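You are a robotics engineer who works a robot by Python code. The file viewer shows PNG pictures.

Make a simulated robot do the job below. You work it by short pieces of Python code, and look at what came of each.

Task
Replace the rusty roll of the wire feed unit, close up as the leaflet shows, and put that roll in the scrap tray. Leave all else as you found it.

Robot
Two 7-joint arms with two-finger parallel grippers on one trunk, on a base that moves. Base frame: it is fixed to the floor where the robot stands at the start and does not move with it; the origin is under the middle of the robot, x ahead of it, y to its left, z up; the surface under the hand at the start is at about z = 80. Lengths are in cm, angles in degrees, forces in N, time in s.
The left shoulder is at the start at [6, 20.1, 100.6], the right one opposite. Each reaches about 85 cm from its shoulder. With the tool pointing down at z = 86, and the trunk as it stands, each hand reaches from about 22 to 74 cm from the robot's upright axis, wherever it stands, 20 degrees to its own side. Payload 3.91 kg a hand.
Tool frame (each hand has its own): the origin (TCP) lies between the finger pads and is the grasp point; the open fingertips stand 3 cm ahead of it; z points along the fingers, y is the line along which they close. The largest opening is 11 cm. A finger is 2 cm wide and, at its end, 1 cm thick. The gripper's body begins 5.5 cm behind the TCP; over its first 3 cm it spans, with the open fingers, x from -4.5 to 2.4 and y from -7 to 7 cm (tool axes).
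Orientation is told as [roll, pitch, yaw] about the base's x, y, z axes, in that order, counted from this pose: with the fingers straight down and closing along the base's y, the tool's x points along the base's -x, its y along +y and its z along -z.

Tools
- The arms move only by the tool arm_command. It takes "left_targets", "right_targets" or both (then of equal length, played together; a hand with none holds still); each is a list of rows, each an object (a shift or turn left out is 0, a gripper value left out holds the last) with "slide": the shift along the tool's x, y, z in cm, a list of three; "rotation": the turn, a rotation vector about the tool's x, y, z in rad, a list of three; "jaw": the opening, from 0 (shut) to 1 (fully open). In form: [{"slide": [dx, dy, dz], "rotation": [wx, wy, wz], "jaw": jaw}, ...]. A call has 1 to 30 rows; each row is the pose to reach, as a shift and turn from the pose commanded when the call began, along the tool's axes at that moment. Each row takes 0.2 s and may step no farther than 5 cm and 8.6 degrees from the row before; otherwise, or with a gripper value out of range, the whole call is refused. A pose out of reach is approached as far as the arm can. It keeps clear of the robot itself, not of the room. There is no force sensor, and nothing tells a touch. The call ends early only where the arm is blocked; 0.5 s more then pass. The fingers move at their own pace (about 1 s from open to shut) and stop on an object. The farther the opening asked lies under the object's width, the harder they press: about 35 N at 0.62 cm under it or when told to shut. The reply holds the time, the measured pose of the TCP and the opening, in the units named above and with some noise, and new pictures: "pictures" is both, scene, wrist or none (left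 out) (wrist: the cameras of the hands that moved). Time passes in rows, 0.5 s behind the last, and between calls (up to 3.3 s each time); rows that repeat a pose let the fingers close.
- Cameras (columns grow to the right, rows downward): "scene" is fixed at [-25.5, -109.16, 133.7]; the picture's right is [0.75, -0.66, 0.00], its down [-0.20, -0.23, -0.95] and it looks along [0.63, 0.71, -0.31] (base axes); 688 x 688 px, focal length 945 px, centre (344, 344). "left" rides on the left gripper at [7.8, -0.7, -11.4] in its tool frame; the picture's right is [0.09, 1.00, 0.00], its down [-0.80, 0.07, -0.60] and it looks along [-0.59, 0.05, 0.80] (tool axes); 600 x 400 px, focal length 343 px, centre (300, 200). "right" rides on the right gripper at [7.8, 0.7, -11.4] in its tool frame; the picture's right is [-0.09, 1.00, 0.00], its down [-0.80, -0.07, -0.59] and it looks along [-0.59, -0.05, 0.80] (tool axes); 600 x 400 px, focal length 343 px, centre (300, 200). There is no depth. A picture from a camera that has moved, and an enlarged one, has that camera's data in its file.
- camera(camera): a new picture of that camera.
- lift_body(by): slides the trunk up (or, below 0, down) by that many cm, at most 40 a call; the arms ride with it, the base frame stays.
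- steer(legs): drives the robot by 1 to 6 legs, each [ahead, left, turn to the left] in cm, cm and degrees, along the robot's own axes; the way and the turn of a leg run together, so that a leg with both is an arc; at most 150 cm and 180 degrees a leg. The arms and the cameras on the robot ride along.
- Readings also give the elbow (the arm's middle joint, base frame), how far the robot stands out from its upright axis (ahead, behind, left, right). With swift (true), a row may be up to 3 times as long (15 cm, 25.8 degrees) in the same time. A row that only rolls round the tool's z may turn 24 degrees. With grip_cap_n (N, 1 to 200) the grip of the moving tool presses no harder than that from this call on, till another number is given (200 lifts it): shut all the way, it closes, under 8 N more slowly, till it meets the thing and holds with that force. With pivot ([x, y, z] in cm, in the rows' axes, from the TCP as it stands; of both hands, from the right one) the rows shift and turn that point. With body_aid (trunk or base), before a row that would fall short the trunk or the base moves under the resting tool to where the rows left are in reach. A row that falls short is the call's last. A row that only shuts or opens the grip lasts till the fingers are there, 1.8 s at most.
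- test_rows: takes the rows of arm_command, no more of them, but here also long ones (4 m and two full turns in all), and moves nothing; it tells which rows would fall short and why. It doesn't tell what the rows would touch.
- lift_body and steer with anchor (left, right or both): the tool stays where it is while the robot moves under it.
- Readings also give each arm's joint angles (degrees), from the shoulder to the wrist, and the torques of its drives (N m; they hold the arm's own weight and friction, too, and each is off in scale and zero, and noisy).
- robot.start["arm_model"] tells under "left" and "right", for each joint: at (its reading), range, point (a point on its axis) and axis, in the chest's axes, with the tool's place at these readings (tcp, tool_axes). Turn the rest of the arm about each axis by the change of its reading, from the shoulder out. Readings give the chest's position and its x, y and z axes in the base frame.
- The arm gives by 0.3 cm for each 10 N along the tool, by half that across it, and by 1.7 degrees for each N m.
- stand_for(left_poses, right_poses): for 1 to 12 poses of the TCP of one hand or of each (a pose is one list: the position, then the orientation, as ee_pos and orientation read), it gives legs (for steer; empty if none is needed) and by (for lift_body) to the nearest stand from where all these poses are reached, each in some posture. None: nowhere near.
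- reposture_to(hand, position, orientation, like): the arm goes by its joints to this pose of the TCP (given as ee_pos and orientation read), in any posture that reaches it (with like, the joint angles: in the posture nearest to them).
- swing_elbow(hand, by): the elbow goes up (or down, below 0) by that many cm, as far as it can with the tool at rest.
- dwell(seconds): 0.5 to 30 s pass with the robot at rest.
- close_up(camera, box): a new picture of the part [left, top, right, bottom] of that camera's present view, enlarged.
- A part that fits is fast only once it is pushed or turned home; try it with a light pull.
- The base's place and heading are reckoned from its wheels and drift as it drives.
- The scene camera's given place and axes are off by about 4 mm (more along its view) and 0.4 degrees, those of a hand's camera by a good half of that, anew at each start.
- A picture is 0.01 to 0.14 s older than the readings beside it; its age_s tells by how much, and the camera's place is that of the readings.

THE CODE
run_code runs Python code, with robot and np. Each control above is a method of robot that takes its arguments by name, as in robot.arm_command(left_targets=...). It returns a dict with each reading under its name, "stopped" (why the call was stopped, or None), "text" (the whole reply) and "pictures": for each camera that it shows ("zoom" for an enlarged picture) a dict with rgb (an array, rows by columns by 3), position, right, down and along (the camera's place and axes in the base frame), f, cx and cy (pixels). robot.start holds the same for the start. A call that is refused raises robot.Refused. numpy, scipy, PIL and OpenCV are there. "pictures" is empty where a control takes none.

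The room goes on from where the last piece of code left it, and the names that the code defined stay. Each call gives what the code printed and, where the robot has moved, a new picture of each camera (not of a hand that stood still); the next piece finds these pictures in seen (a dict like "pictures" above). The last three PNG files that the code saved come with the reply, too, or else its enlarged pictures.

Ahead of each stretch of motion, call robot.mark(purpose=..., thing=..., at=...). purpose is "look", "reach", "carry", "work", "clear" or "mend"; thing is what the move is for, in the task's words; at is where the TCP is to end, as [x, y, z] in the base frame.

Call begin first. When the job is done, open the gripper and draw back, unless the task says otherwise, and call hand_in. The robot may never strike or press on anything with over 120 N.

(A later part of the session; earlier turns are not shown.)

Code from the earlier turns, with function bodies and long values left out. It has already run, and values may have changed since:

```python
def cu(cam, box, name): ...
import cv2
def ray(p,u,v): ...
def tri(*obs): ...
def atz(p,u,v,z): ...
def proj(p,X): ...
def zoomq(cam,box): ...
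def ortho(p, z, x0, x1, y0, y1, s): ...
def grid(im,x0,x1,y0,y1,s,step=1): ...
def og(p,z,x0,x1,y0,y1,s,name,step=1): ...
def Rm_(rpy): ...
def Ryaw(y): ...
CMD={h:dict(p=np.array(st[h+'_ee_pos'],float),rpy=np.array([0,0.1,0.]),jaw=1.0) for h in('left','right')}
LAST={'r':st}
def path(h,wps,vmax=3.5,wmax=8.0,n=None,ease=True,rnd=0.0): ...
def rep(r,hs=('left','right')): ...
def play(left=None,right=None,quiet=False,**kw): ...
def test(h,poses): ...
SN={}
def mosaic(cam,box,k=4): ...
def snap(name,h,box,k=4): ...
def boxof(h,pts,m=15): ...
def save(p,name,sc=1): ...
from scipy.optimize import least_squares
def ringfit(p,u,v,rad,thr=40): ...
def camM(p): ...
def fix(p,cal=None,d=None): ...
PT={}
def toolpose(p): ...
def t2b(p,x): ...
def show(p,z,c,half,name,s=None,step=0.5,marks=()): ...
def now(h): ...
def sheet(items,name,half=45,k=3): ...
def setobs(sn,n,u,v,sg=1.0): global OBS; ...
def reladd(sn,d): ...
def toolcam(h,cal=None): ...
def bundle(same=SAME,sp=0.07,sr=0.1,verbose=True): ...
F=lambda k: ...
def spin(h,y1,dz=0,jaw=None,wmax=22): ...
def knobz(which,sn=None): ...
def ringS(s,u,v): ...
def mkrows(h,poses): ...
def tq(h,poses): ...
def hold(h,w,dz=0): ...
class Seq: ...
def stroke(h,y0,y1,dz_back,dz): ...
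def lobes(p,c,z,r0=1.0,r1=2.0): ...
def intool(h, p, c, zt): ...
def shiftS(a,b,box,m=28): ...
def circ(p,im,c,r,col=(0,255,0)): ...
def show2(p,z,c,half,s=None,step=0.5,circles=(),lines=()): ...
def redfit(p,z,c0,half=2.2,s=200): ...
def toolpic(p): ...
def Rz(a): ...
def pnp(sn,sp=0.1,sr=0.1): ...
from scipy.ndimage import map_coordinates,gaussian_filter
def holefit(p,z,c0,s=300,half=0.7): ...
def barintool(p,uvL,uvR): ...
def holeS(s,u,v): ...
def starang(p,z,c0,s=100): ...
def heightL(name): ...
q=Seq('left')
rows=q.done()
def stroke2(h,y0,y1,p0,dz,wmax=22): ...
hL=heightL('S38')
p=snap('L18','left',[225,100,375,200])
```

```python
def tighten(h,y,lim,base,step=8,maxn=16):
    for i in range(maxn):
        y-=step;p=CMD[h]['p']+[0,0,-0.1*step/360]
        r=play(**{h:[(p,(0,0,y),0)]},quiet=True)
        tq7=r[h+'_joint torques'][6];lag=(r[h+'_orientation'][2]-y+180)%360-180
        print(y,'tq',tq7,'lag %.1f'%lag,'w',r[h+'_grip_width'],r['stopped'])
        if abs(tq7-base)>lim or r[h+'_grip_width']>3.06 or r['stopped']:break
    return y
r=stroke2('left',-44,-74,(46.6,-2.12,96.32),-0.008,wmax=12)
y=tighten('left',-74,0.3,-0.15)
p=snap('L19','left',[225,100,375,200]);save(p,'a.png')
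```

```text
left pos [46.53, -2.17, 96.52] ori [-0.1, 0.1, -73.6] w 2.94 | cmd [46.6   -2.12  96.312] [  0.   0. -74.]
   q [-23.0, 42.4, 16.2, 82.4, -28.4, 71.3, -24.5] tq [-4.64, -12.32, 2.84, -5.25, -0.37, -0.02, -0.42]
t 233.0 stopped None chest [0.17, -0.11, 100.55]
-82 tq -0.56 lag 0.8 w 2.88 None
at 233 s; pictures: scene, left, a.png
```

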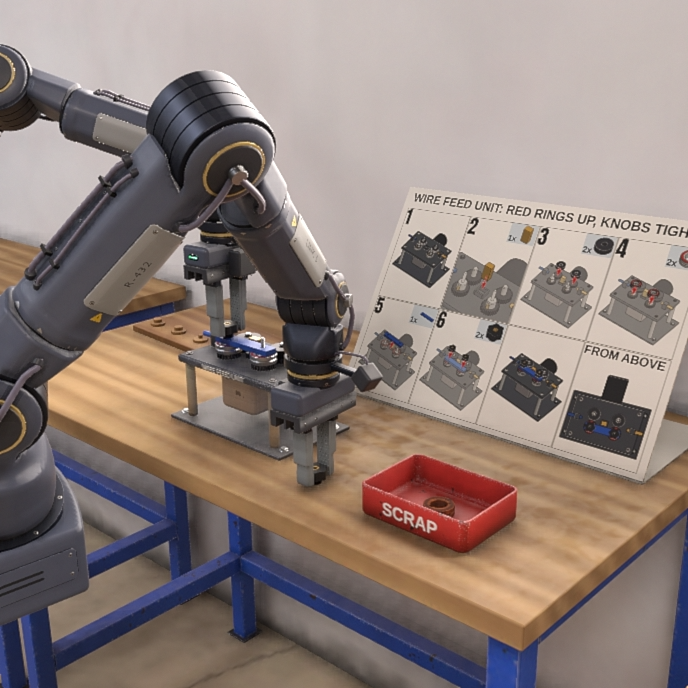

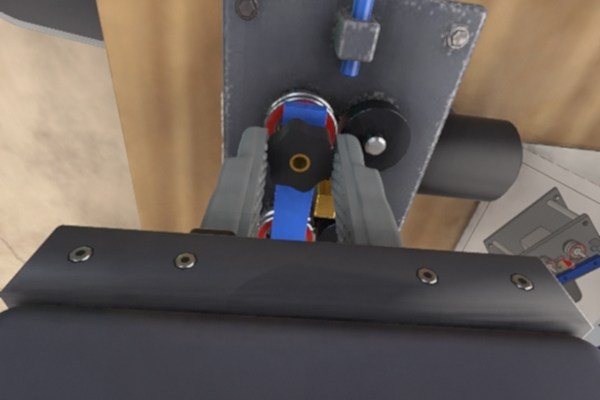

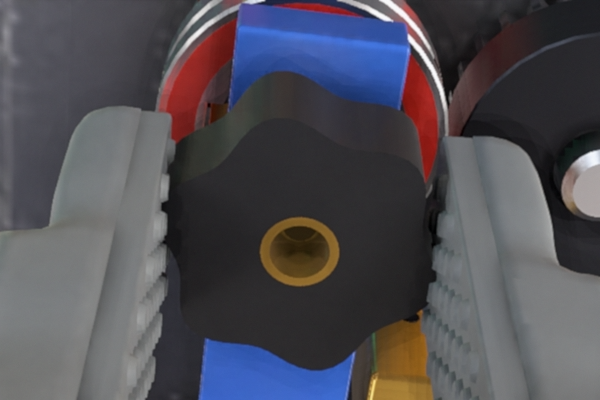

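```python
def knobang(h,name,plot=None):
    p=snap(name,h,[225,100,375,200]);c,ax=ringfit(p,290,255,70);tp=toolpic(p);k=atz(tp,*c,-1.78)
    s=150;im=ortho(tp,-1.78,k[0]-2.2,k[0]+2.2,k[1]-2.2,k[1]+2.2,s).astype(float);m=2.2*s
    gs=[gaussian_filter(im[...,i],1.2) for i in range(3)]
    A=np.radians(np.arange(-55,56,1.5));rr=np.arange(1.2,1.8,0.004);R=[]
    for a in A:
        g=sum(np.abs(np.gradient(map_coordinates(gg,[m-rr*s*np.cos(a),m-rr*s*np.sin(a)],order=1))) for gg in gs)
        i=np.argmax(g>max(0.35*g.max(),0.9));j=i+np.argmax(g[i:i+10]);R.append(rr[j])
    R=np.array(R)
    f=min((least_squares(lambda x:np.r_[x[0]+x[1]*np.cos(6*(A-x[2]))-R,(x[1]-.122)*3],[1.47,.12,a0],loss='cauchy',f_scale=.01) for a0 in(-.3,0,.3)),key=lambda f:f.cost)
    a=np.degrees(f.x[2]);y=LAST['r'][h+'_orientation'][2]
    print('  knob in pads %.1f'%a,'lobes at %.1f (mod 60)'%((y+a)%60),'fit',f.x[:2],'%.3f'%np.median(np.abs(f.fun)))
    if plot: save(show2(tp,-1.78,k,2.2,circles=(1.6,),lines=[a+60*i for i in range(6)]),plot,0.7)
    return y+a
knobang('left','L19','a.png')
for i in range(2):
    y=tighten('left',y,9,-0.15,step=4,maxn=1);knobang('left','L20','b.png')
```

```text
knob in pads 14.3 lobes at 53.1 (mod 60) fit [1.481 0.125] 0.002
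-86 tq -0.54 lag 0.6 w 2.87 None
  knob in pads 15.5 lobes at 50.1 (mod 60) fit [1.477 0.125] 0.002
-90 tq -0.66 lag 0.8 w 2.87 None
  knob in pads 16.0 lobes at 46.8 (mod 60) fit [1.48  0.126] 0.002
at 235 s; pictures: scene, left, a.png, b.png
```

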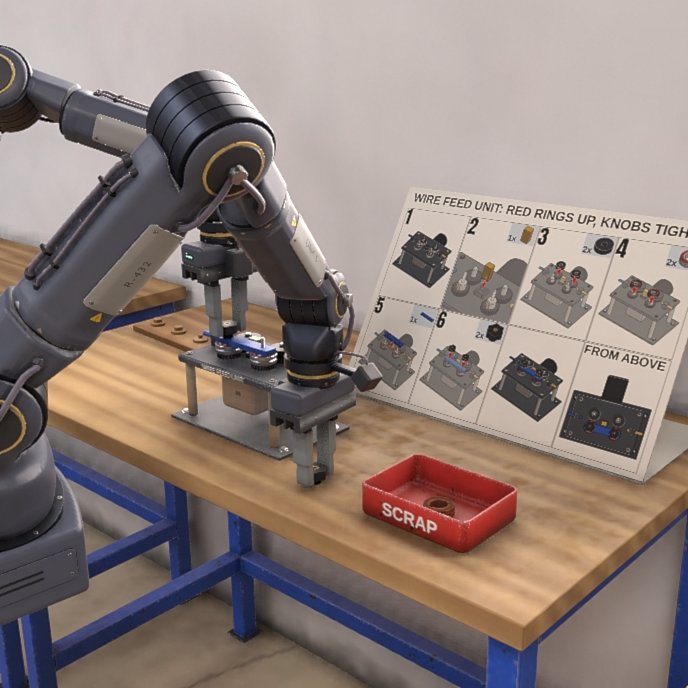

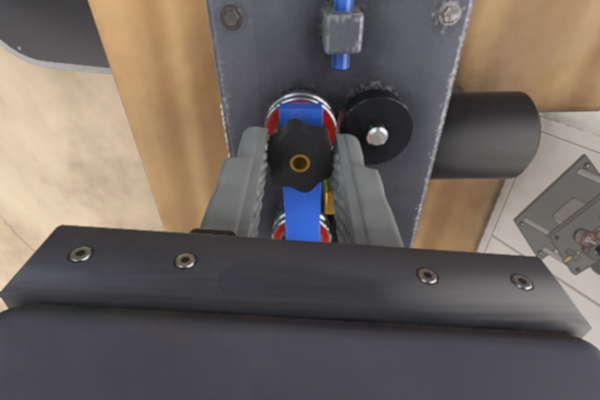

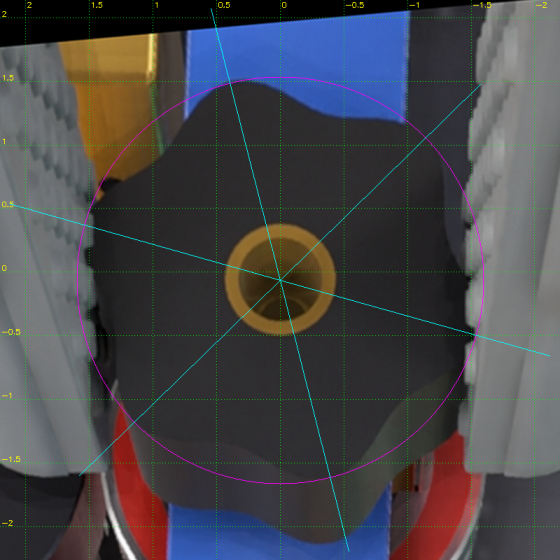

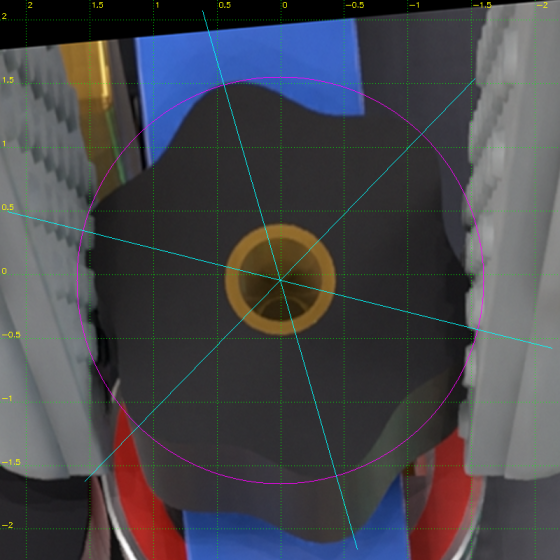

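```python
for i in range(4):
    y=tighten('left',y,9,-0.15,step=5,maxn=1);a=knobang('left','L20','b.png')
    if a%60<36.5 or a-y>24 or LAST['r']['left_joint torques'][6]<-1.25:break
```

```text
-95 tq -0.73 lag 1.1 w 2.88 None
  knob in pads -42.7 lobes at 43.4 (mod 60) fit [1.479 0.125] 0.002
-100 tq -0.71 lag 0.8 w 2.94 None
  knob in pads 19.2 lobes at 40.0 (mod 60) fit [1.482 0.126] 0.003
-105 tq -0.64 lag 0.9 w 2.98 None
  knob in pads 23.9 lobes at 39.8 (mod 60) fit [1.483 0.127] 0.004
at 236 s; pictures: scene, left, b.png
```

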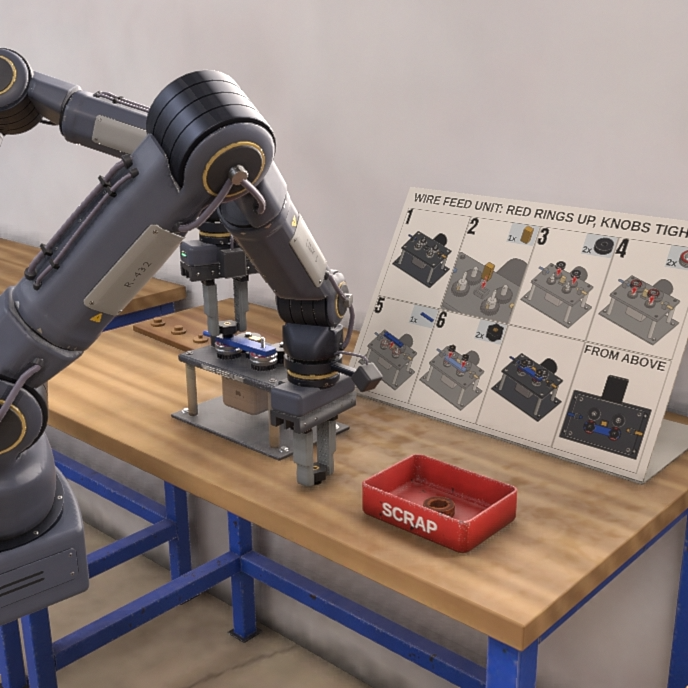

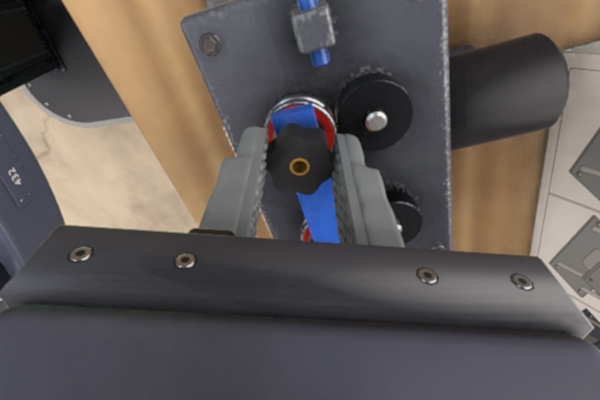

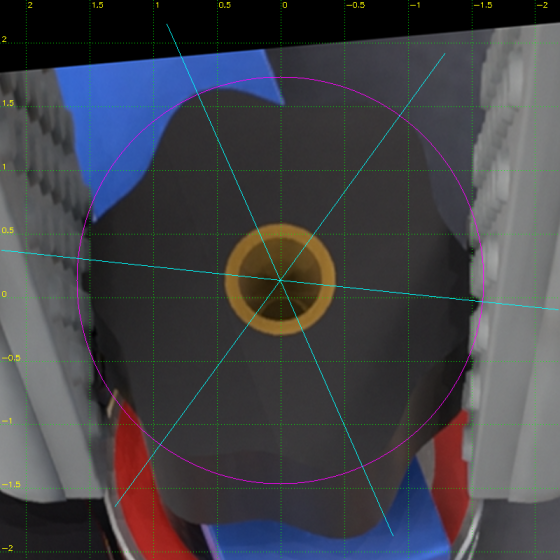

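```python
robot.mark(purpose='clear',thing='left knob, tight',at=[44,18,108])
q=Seq('left');q.add(hold('left',4.6));c=CMD['left']['p']
q.add(path('left',[(c+[0,0,4.5],-102,None),((45.5,6,105),-55,6.5),((44,18,108),0,9)],rnd=0.8));rows=q.done();tq('left',rows)
r=play(left=rows)
s=snap('S39','scene',[200,280,314,394],6);save(s,'b.png')
def subshift(a,b,box):
    l,t,r_,bt=box;A=a['rgb'][t:bt,l:r_].astype(np.float32).mean(2);B=b['rgb'][t:bt,l:r_].astype(np.float32).mean(2)
    W=np.eye(2,3,dtype=np.float32);cc,W=cv2.findTransformECC(A,B,W,cv2.MOTION_TRANSLATION,(3,200,1e-6),None,3);return W[:,2].round(2),round(cc,3)
for ref in('S3','S5','S6'): print(ref,'ring',subshift(SN[ref],s,(138,248,190,273)),'ref bolt',subshift(SN[ref],s,(70,305,110,335)))
```

```text
every row is in reach
left pos [43.84, 17.91, 108.14] ori [0.0, 0.0, 0.1] w 9.05 | cmd [ 44.  18. 108.] [0. 0. 0.]
   q [-15.9, 15.4, 1.6, 87.3, -19.6, 83.8, 20.7] tq [-4.49, -8.87, 2.52, -5.64, 0.09, -0.09, -0.11]
t 241.1 stopped None chest [0.29, -0.11, 100.49]
S3 ring (array([-0.01,  0.1 ], dtype=float32), 0.992) ref bolt (array([-0.42, -0.24], dtype=float32), 0.959)
S5 ring (array([0.01, 0.11], dtype=float32), 0.992) ref bolt (array([-0.36, -0.28], dtype=float32), 0.958)
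S6 ring (array([0.01, 0.11], dtype=float32), 0.992) ref bolt (array([-0.35, -0.29], dtype=float32), 0.958)
at 241 s; pictures: scene, left, b.png
```

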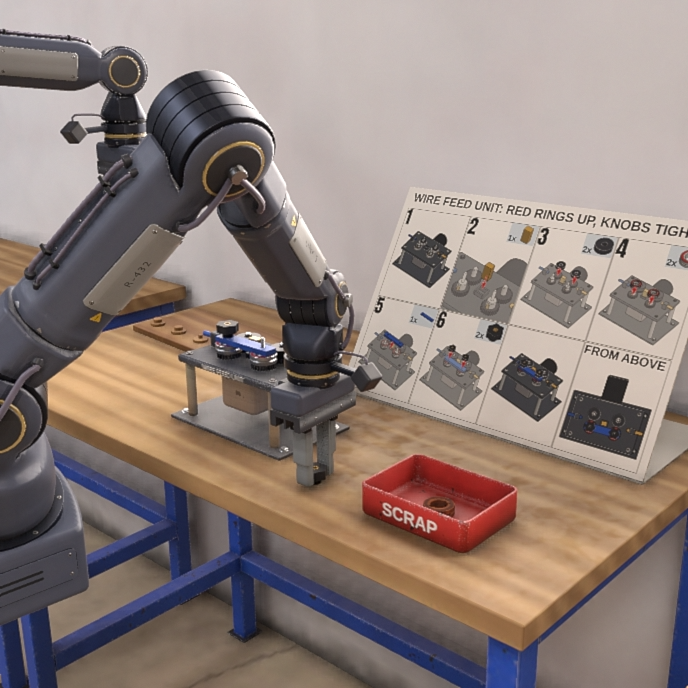

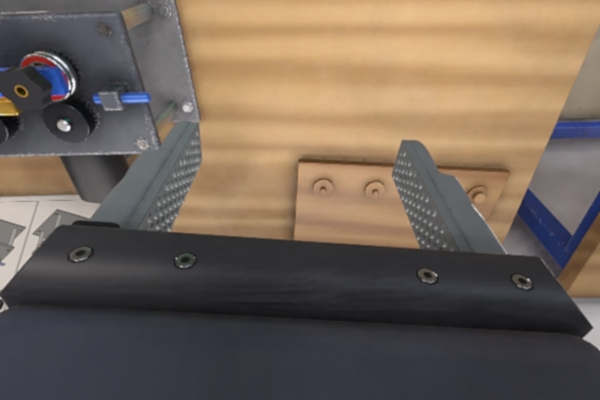

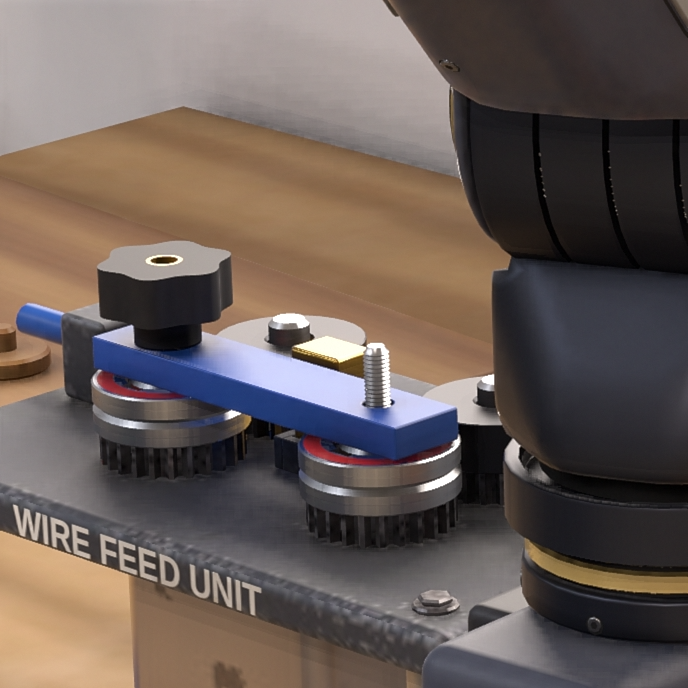

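```python
robot.mark(purpose='carry',thing='right knob onto the right stud',at=[47.38,-9.29,97.2])
c=CMD['right']['p']
q=Seq('right');q.add(path('right',[(c+[0,0,1.5],None,None)],vmax=0.9,ease=False))
q.add(path('right',[((43,-25.4,92),104,None),((43.6,-23.5,99),130,None),((47.1,-11,100),205,None),((47.4,-9.2,98.1),214,None)],vmax=3.2,rnd=1.0))
rows=q.done();tq('right',rows);r=play(right=rows);now('right')
p=snap('R26','right',[0,0,600,300])
sheet([('R26',n) for n in['kL','pR','pL','bBR','bFL','bFR']],'a.png',half=50)
s=snap('S40','scene',[200,280,314,394],6);save(s,'b.png')
```

```text
every row is in reach
right pos [47.19, -9.13, 98.22] ori [0.0, 0.3, -145.9] w 2.97 | cmd [47.4 -9.2 98.1] [  0.   0. 214.]
   q [11.2, 39.6, 50.3, 89.8, -46.5, 80.7, -164.0] tq [-4.82, -13.08, 5.16, -4.47, -0.16, -0.05, 0.05]
t 245.5 stopped None chest [0.24, 0.11, 100.52]
right now [47.091 -9.228 98.238] [  -0.041    0.391 -145.857] err [-0.309 -0.028  0.138]
at 245 s; pictures: scene, right, a.png, b.png
```

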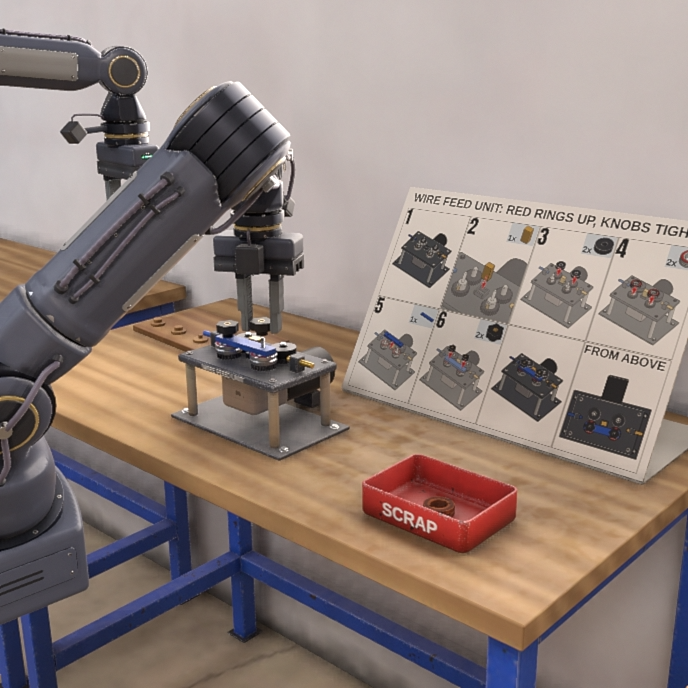

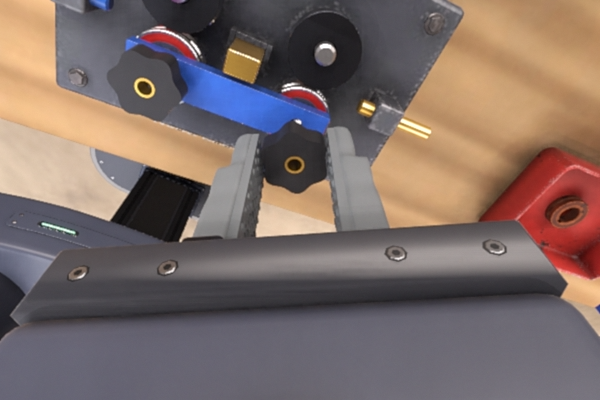

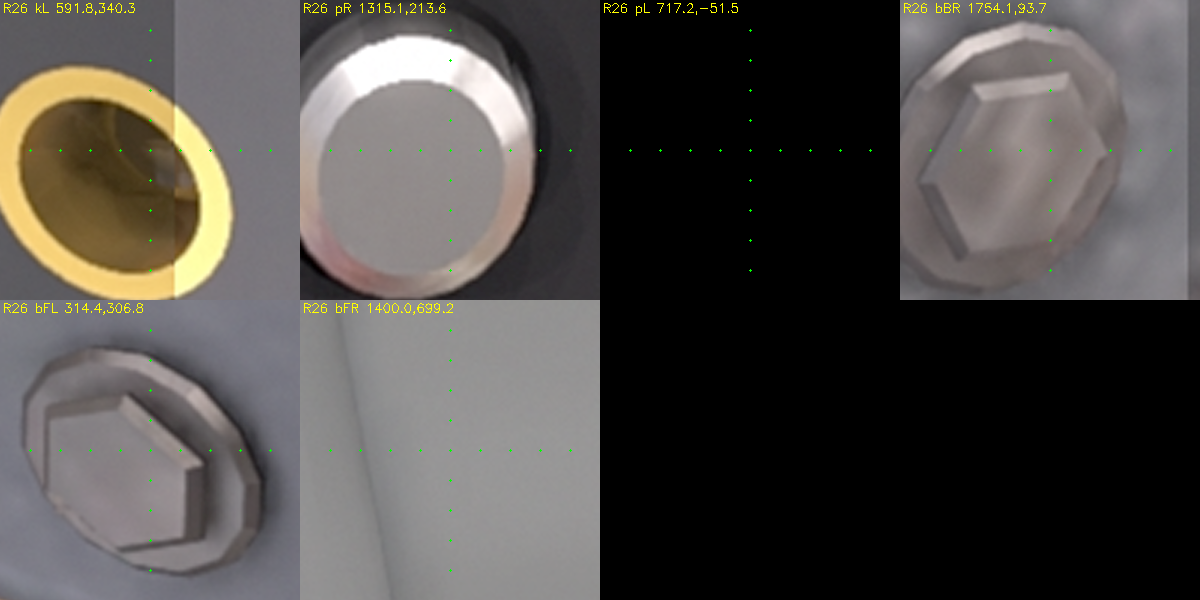

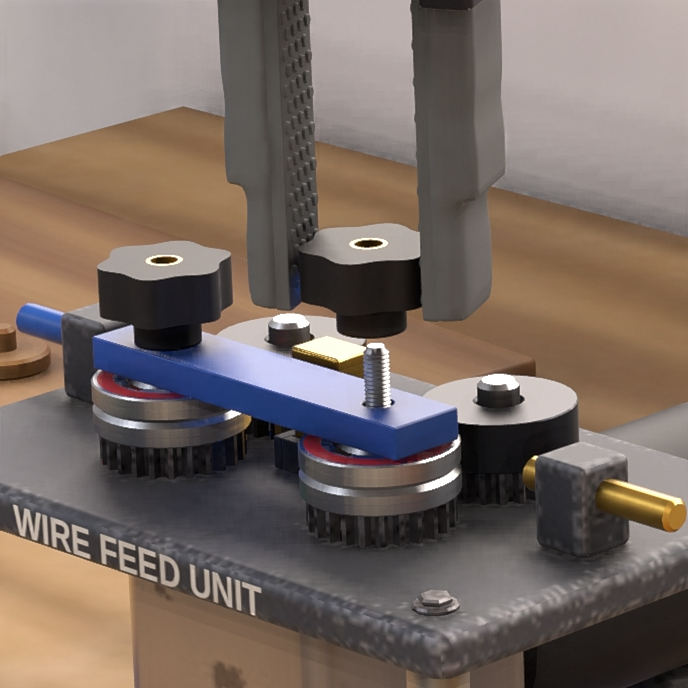

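```python
reladd('R26',{'kL':(-13.2,11.7),'pR':(-12.8,9.3),'bBR':(-10,7.5,1.5),'bFL':(-11,9,1.5)})
t,o=pnp('R26')
cR,ax=ringfit(SN['R26'],1178,660,60)
def knobR(sn,ss,uv):
    cs=ringS(SN[ss],*uv);T,e=tri((F(sn),*cR),(F(ss),*cs));o=SN[sn]['trpy']
    K=T+Rm_(o)@np.array([0,0,2.0]);print('top',T,e,'bottom-stud',K-PT['sR'],'top below tcp',SN[sn]['true'][2]-T[2]);return K-PT['sR']
e=knobR('R26','S40',(368,243))
```

```text
R26 true [47.24  -9.307 98.158] [  -0.072    0.403 -145.92 ] -cmd [-0.16  -0.107  0.058] res 0.78
top [47.254 -9.291 96.538] [0.01, 0.01] bottom-stud [-0.116  0.008  0.445] top below tcp 1.619863370041898
at 245 s; pictures: none, as the robot has not moved
```

```python
g=CMD['right']['p']+np.array([0.08,0,-0.3])
r=play(right=[(CMD['right']['p']+[0.08,0,-0.15],(0,0,214),0),(g,(0,0,214),0)])
p=snap('R27','right',[0,0,600,300])
sheet([('R27',n) for n in['kL','pR','bBR','bFL']],'a.png',half=50)
s=snap('S41','scene',[200,280,314,394],6);save(s,'b.png')
```

```text
right pos [47.4, -9.25, 97.98] ori [0.0, 0.3, -146.0] w 2.97 | cmd [47.48 -9.2  97.8 ] [  0.   0. 214.]
   q [11.1, 39.8, 50.1, 89.8, -46.7, 80.5, -163.9] tq [-5.11, -12.97, 4.84, -4.64, -0.23, -0.01, 0.12]
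t 246.2 stopped None chest [0.24, 0.11, 100.52]
at 246 s; pictures: scene, a.png, b.png
```

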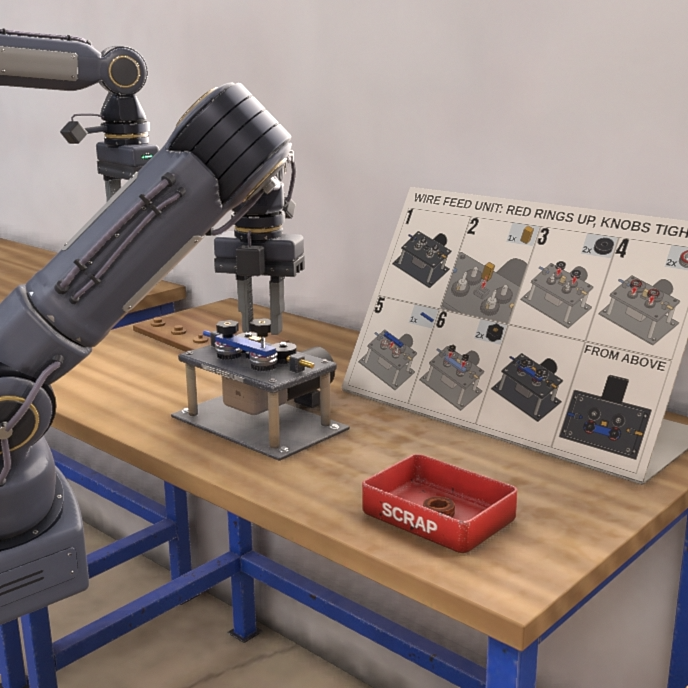

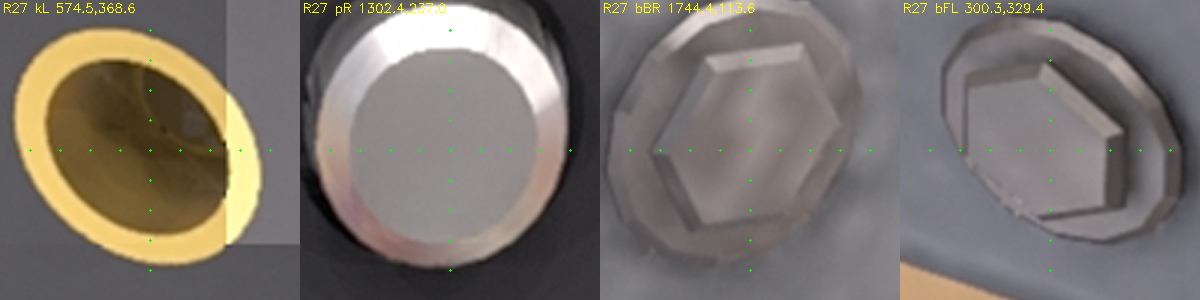

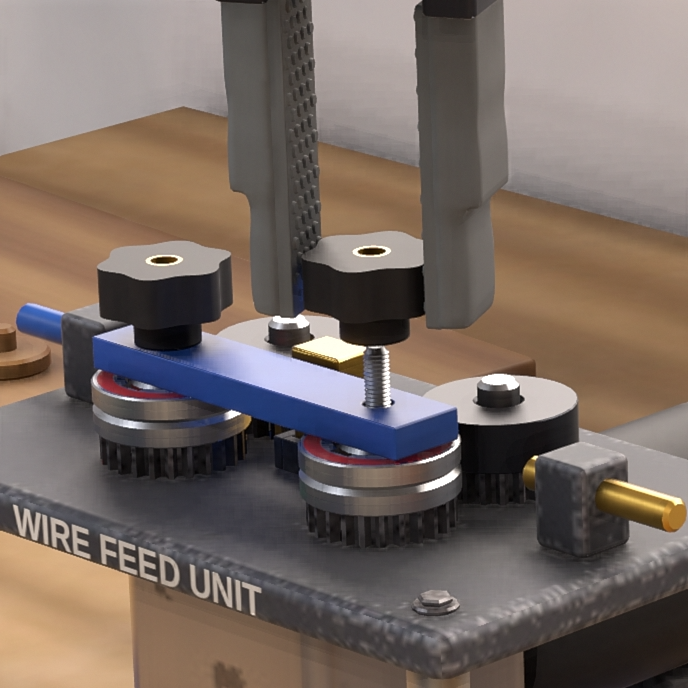

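```python
reladd('R27',{'kL':(-4,-1.2),'pR':(-2,-1.7),'bBR':(-1.3,-2.5,1.5),'bFL':(-4.7,-0.3,1.5)})
t,o=pnp('R27');e=knobR('R27','S41',(371,251))
assert np.hypot(*e[:2])<0.2
robot.mark(purpose='work',thing='screw the right knob on',at=[47.38,-9.29,96.4])
g=CMD['right']['p']-np.r_[e[:2]*0.7,0]
D=e[2]+0.98+0.13
r=play(right=[(g+[0,0,-D*f],(0,0,214),0) for f in(0.05,0.2,0.45,0.7,0.9,1.0)]);now('right')
def heightR(name):
    s=snap(name,'scene',[200,280,314,394],6)
    A=SN['S3']['rgb'][309:333,350:400].astype(np.float32);B=s['rgb'][309-40:333+8,350-6:400+6].astype(np.float32)
    res=cv2.matchTemplate(B,A,cv2.TM_CCOEFF_NORMED);_,mx,_,(x,y)=cv2.minMaxLoc(res)
    y2=y+0.5*(res[y-1,x]-res[y+1,x])/(res[y-1,x]-2*res[y,x]+res[y+1,x])
    h=(40-y2)/41.8;print('right knob above tight: %.3f'%h,'dx',x-6,round(mx,2));return h
hR=heightR('S42');save(SN['S42'],'b.png')
```

```text
R27 true [47.341 -9.29  97.954] [  -0.081    0.323 -146.013] -cmd [-0.139 -0.09   0.154] res 0.36
top [47.355 -9.269 96.345] [0.01, 0.01] bottom-stud [-0.017  0.029  0.253] top below tcp 1.6083660400532835
right pos [47.29, -9.13, 96.86] ori [0.0, 0.2, -146.0] w 2.97 | cmd [47.492 -9.22  96.437] [  0.   0. 214.]
   q [11.3, 40.8, 49.4, 90.7, -47.5, 79.0, -163.4] tq [-5.11, -12.61, 4.63, -5.09, -0.56, -0.45, 0.09]
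t 247.7 stopped None chest [0.21, 0.11, 100.53]
right now [47.308 -9.244 96.737] [  -0.011    0.318 -146.086] err [-0.185 -0.024  0.3  ]
right knob above tight: 0.404 dx -1 0.98
at 248 s; pictures: scene, right, b.png
```

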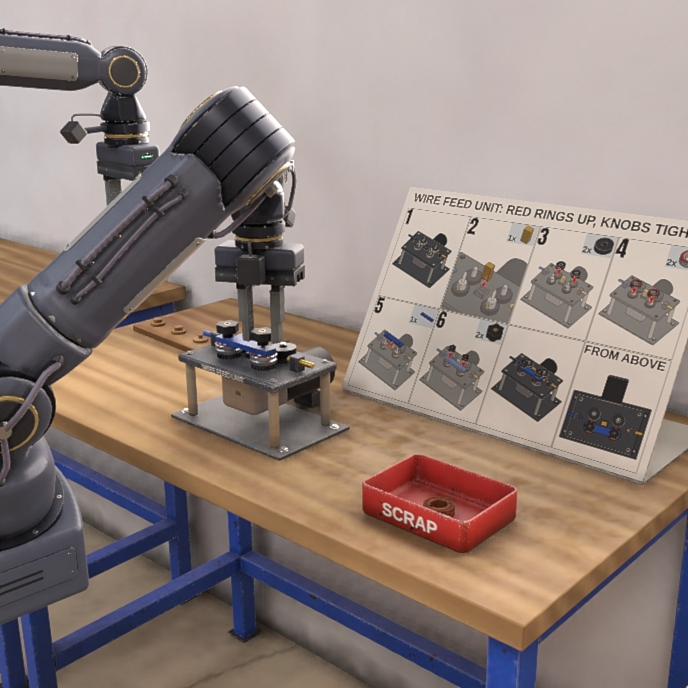

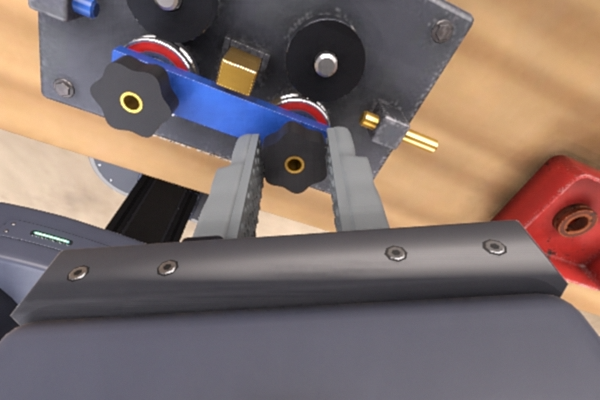

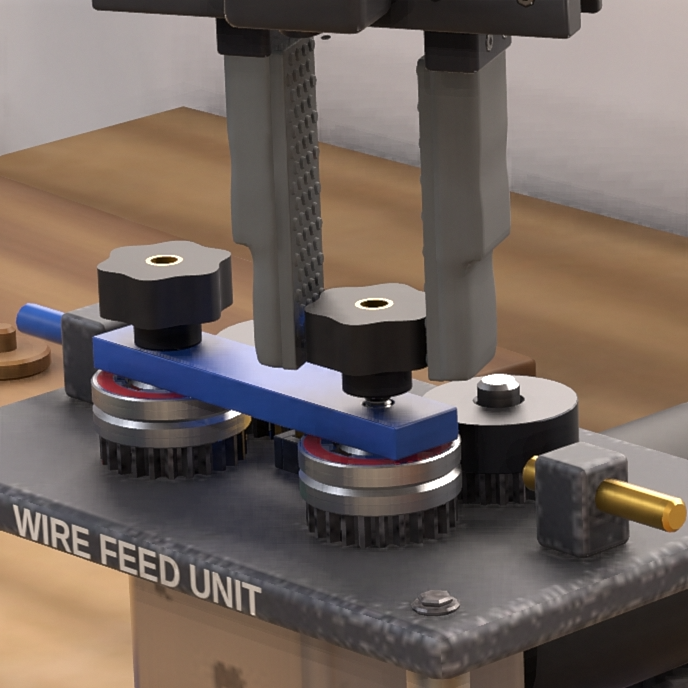

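```python
q=Seq('right');q.add([(CMD['right']['p']+[-0.04,0.03,-0.08],(0,0,210),0)]);q.add(spin('right',-146,-0.1,wmax=18));rows=q.done();tq('right',rows)
r=play(right=rows);h2=heightR('S43')
if 0.06<hR-h2<0.14 and not r['stopped']:
    hR=h2
    for i in range(2):
        r=stroke2('right',214,-146,(47.42,-9.18,96.1+hR),-0.1);hR=heightR('S43')
        if r['stopped']:break
save(SN['S43'],'b.png')
```

```text
every row is in reach
right pos [47.29, -9.37, 96.74] ori [-0.1, 0.0, -146.0] w 2.97 | cmd [47.452 -9.19  96.257] [   0.    0. -146.]
   q [-37.9, 33.9, -24.2, 90.6, -6.6, 63.9, 165.9] tq [-4.34, -9.25, 1.04, -6.03, -0.11, -0.61, 0.13]
t 252.4 stopped None chest [0.24, 0.07, 100.6]
right knob above tight: 0.305 dx 0 0.96
right pos [47.33, -9.28, 96.64] ori [0.0, -0.2, -146.2] w 2.97 | cmd [47.42  -9.18  96.305] [   0.    0. -146.]
   q [-38.5, 34.0, -25.1, 90.8, -6.1, 63.8, 165.8] tq [-5.63, -9.8, 1.4, -6.6, 0.29, -0.44, 0.11]
t 261.7 stopped None chest [0.27, 0.06, 100.56]
right knob above tight: 0.205 dx 0 0.93
right pos [47.38, -9.27, 96.47] ori [-0.2, 0.1, -146.4] w 2.97 | cmd [47.42  -9.18  96.205] [   0.    0. -146.]
   q [-38.4, 34.2, -25.1, 90.8, -5.9, 63.4, 165.9] tq [-6.28, -10.6, 1.82, -6.8, 0.45, -0.28, 0.1]
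t 271.3 stopped None chest [0.18, 0.02, 100.53]
right knob above tight: 0.102 dx 0 0.96
at 271 s; pictures: scene, right, b.png
```

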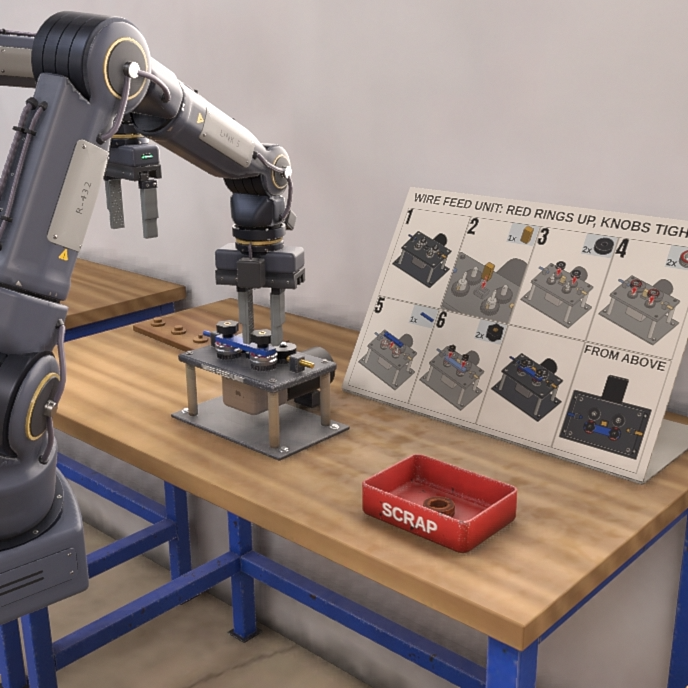

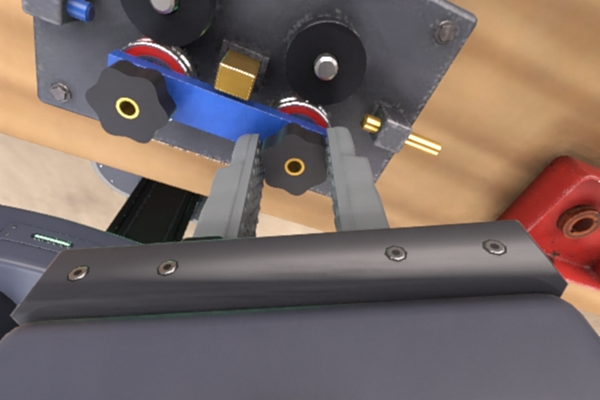

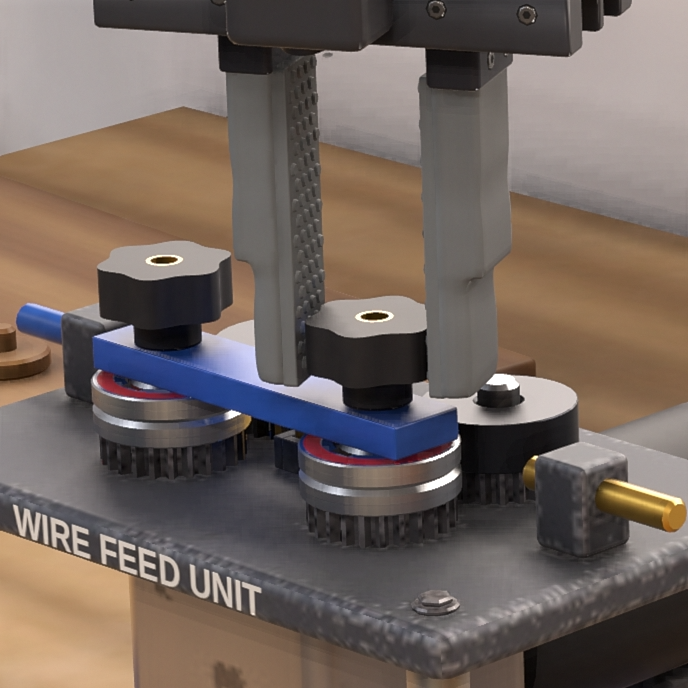

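```python
r=stroke2('right',94,-146,(47.42,-9.18,96.1+hR),-0.067);hR=heightR('S44')
assert abs(r['right_joint torques'][6]-0.1)<0.2 and hR>0.02
n0=int(np.clip(hR*3600-50,20,90));print('free run',n0)
r=stroke2('right',34,34-n0,(47.42,-9.18,96.1+hR),-n0/3600,wmax=16)
knobang('right','R28')
y=tighten('right',34-n0,0.4,0.1,step=8,maxn=12);a=knobang('right','R28','a.png');heightR('S45')
```

```text
right pos [47.34, -9.24, 96.43] ori [-0.1, -0.2, -146.1] w 2.97 | cmd [47.42  -9.18  96.135] [   0.    0. -146.]
   q [-38.4, 34.1, -25.0, 90.9, -6.1, 63.8, 165.6] tq [-6.32, -10.46, 2.26, -7.2, 0.62, -0.67, 0.12]
t 278.4 stopped None chest [0.06, 0.06, 100.44]
right knob above tight: 0.037 dx 0 0.92
free run 82
right pos [47.44, -9.22, 96.29] ori [0.3, 0.1, -47.9] w 2.97 | cmd [47.42  -9.18  96.114] [  0.   0. -48.]
   q [-22.7, 32.0, -2.6, 91.1, -19.2, 65.2, 77.8] tq [-4.59, -10.95, 1.22, -5.38, -0.18, 0.04, 0.21]
t 284.1 stopped None chest [0.09, 0.04, 100.64]
  knob in pads -0.8 lobes at 11.3 (mod 60) fit [1.503 0.124] 0.003
-56 tq 0.12 lag 0.1 w 2.97 None
-64 tq 0.11 lag -0.1 w 2.97 None
-72 tq 0.11 lag -0.1 w 2.97 None
-80 tq 0.14 lag -0.1 w 2.97 None
-88 tq 0.15 lag 0.0 w 2.97 None
-96 tq 0.24 lag 0.1 w 2.97 None
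-104 tq 0.33 lag 0.5 w 2.97 None
-112 tq 0.36 lag 0.0 w 2.99 None
-120 tq 0.4 lag 0.4 w 2.93 None
-128 tq 0.52 lag 0.7 w 2.92 None
  knob in pads 14.8 lobes at 7.5 (mod 60) fit [1.503 0.126] 0.002
right knob above tight: -0.001 dx 0 0.99
at 290 s; pictures: scene, right, a.png
```

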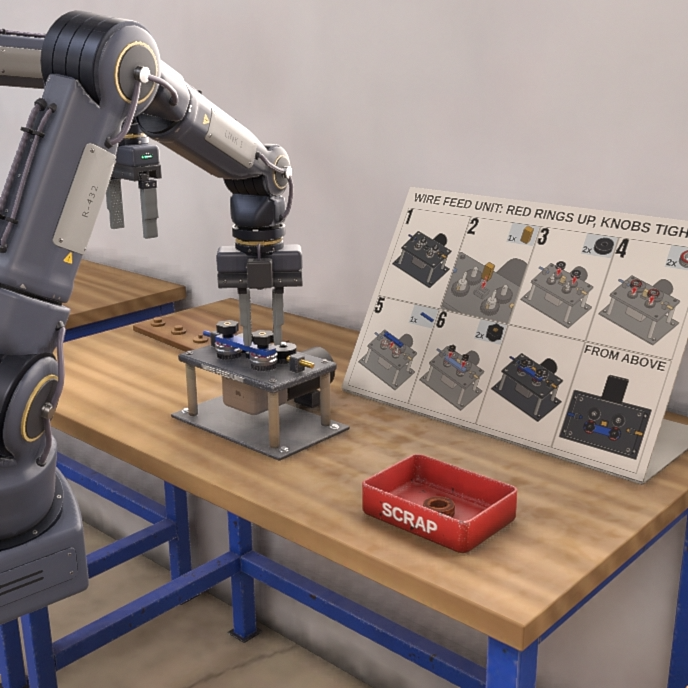

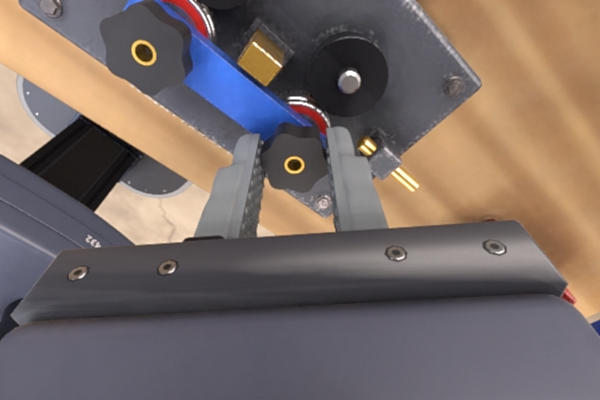

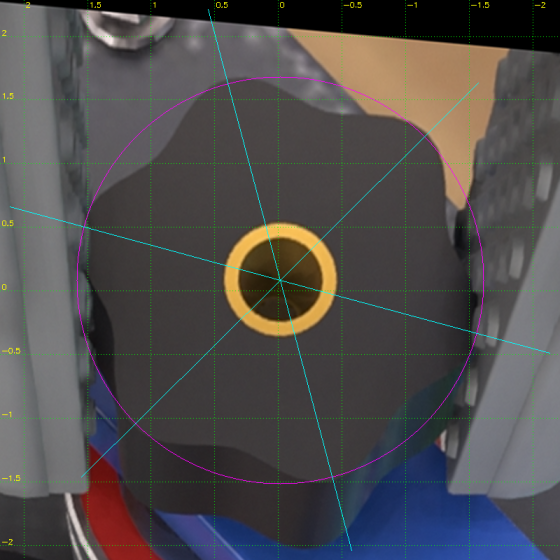

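```python
prev=a
for i in range(4):
    y=tighten('right',y,9,0.1,step=5,maxn=1);a=knobang('right','R29','a.png')
    d=(prev-a+30)%60-30;prev=a
    if d<1.5 or (a-y)%60>21 or LAST['r']['right_joint torques'][6]>0.75:break
heightR('S46')
```

```text
-133 tq 0.57 lag 0.9 w 2.92 None
  knob in pads 15.6 lobes at 3.5 (mod 60) fit [1.504 0.126] 0.003
-138 tq 0.6 lag 0.8 w 2.93 None
  knob in pads 16.8 lobes at 59.6 (mod 60) fit [1.501 0.126] 0.002
-143 tq 0.69 lag 1.1 w 2.92 None
  knob in pads 18.5 lobes at 56.6 (mod 60) fit [1.498 0.127] 0.001
-148 tq 0.59 lag 1.0 w 2.93 None
  knob in pads 20.0 lobes at 53.0 (mod 60) fit [1.498 0.126] 0.002
right knob above tight: -0.002 dx 0 0.99
at 292 s; pictures: scene, right, a.png
```

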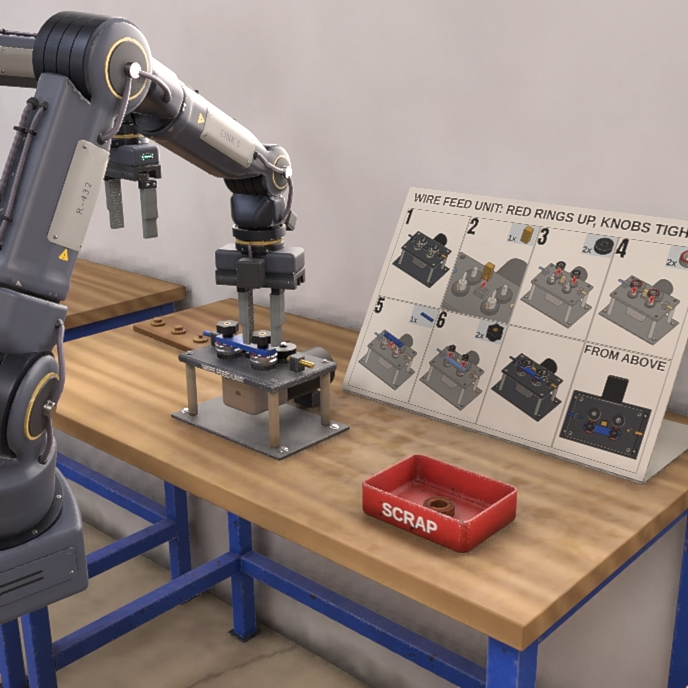

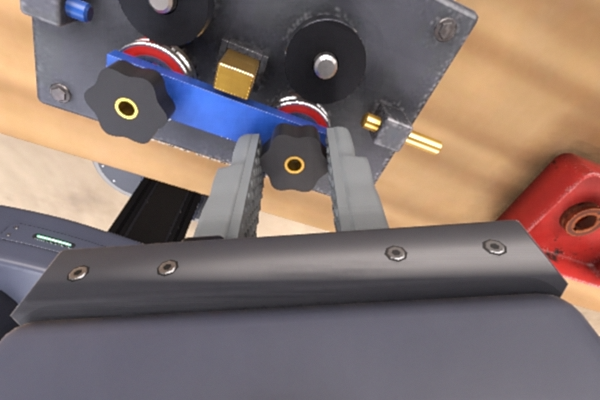

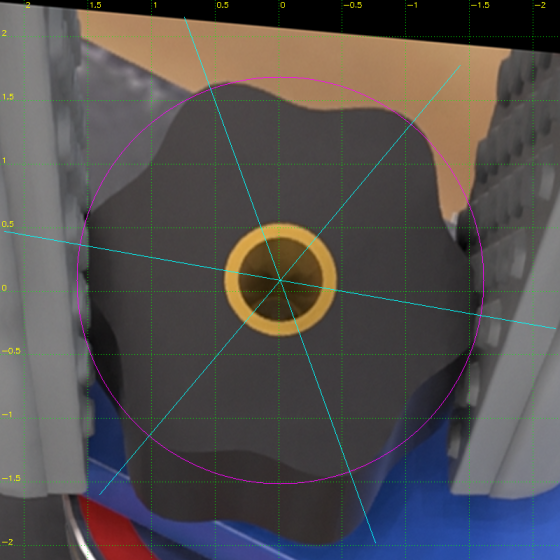

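```python
robot.mark(purpose='clear',thing='right knob, tight',at=[41.5,-17,112])
q=Seq('right');q.add(hold('right',4.6));c=CMD['right']['p']
q.add(path('right',[(c+[0,0,4.5],-142,None),((45,-13,107),-80,7.5),((41.5,-17,112),0,11)],rnd=0.8));rows=q.done();tq('right',rows)
r=play(right=rows)
s=snap('S47','scene',[200,280,314,394],6);save(s,'b.png')
print('right ring',subshift(SN['S3'],s,(349,308,401,333)),'left ring',subshift(SN['S3'],s,(138,248,190,273)))
z=zoomq('right',[280,0,550,180]);save(z,'a.png',1.5)
a=robot.start['pictures']['scene']['rgb'];b=robot.camera(camera='scene')['pictures']['scene']['rgb']
d=np.abs(a.astype(int)-b.astype(int)).max(2);save(np.hstack([a[170:600,100:],np.clip(np.dstack([d]*3)*3,0,255).astype(np.uint8)[170:600,100:]]),'c.png')
```

```text
every row is in reach
right pos [41.32, -16.98, 112.3] ori [-0.2, 0.1, -0.2] w 11.03 | cmd [ 41.5 -17.  112. ] [0. 0. 0.]
   q [-23.7, 11.9, -2.5, 85.2, -18.3, 90.5, 22.4] tq [-3.44, -7.74, 2.25, -6.01, -0.14, 0.01, 0.12]
t 298.2 stopped None chest [0.11, 0.05, 100.61]
right ring (array([0.03, 0.09], dtype=float32), 0.989) left ring (array([0.03, 0.11], dtype=float32), 0.992)
at 298 s; pictures: scene, right, b.png, a.png, c.png
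```

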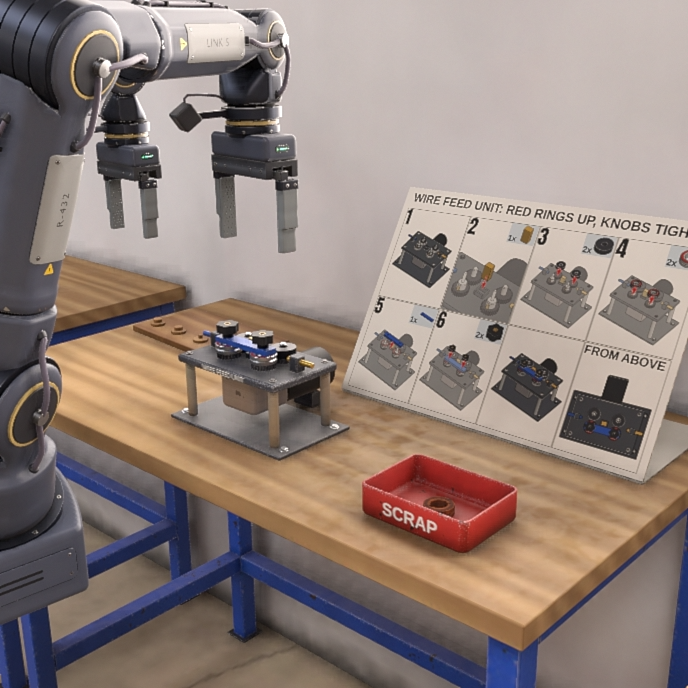

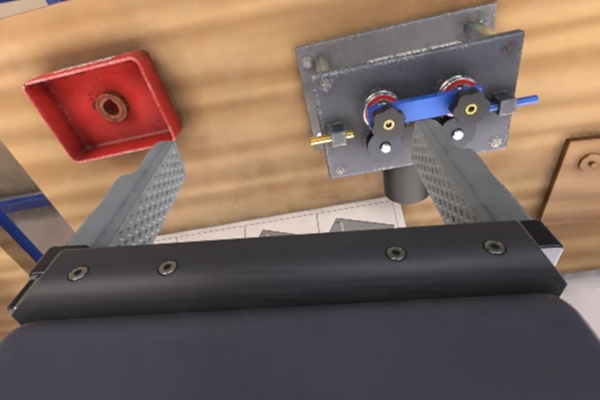

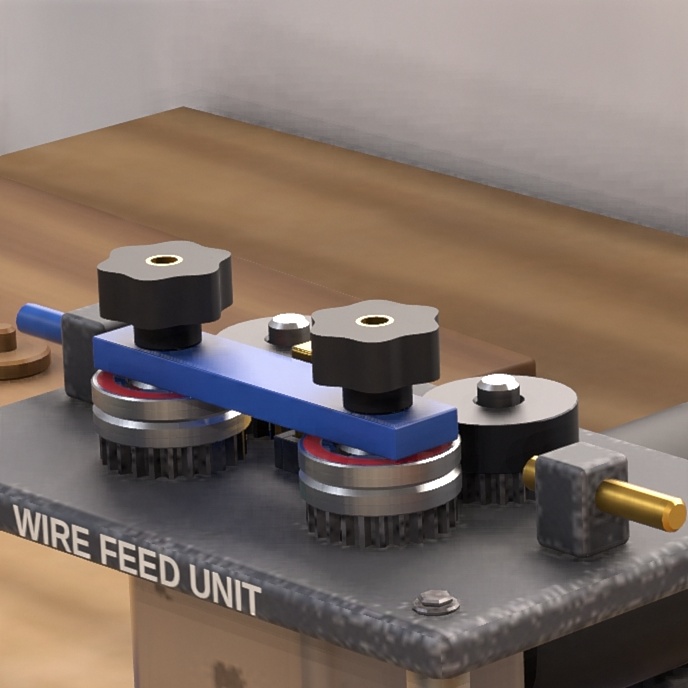

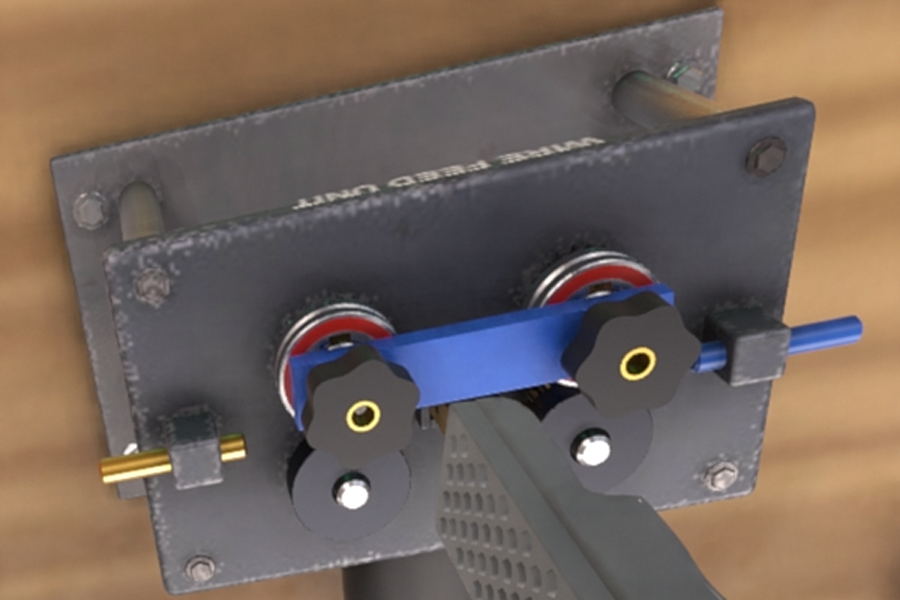

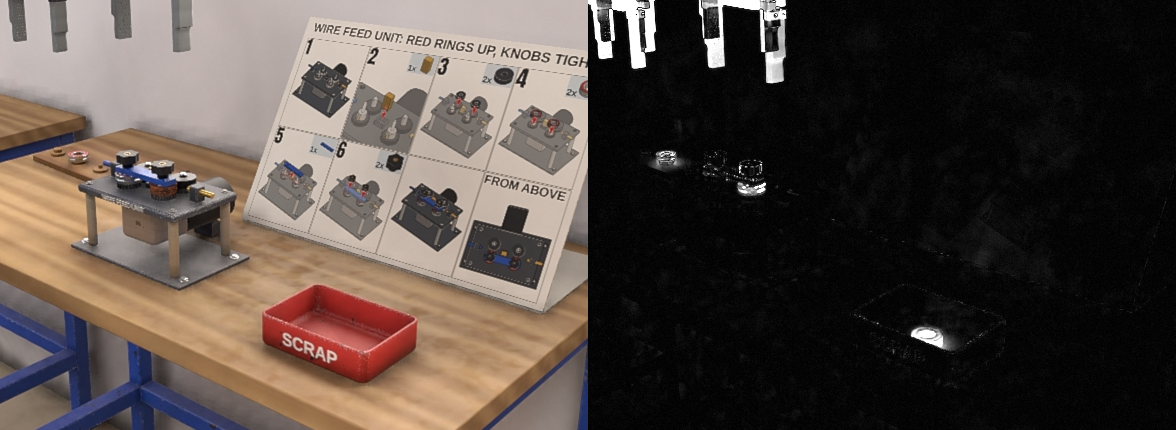

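Request:
hand_in()

```text
Handed in.
```

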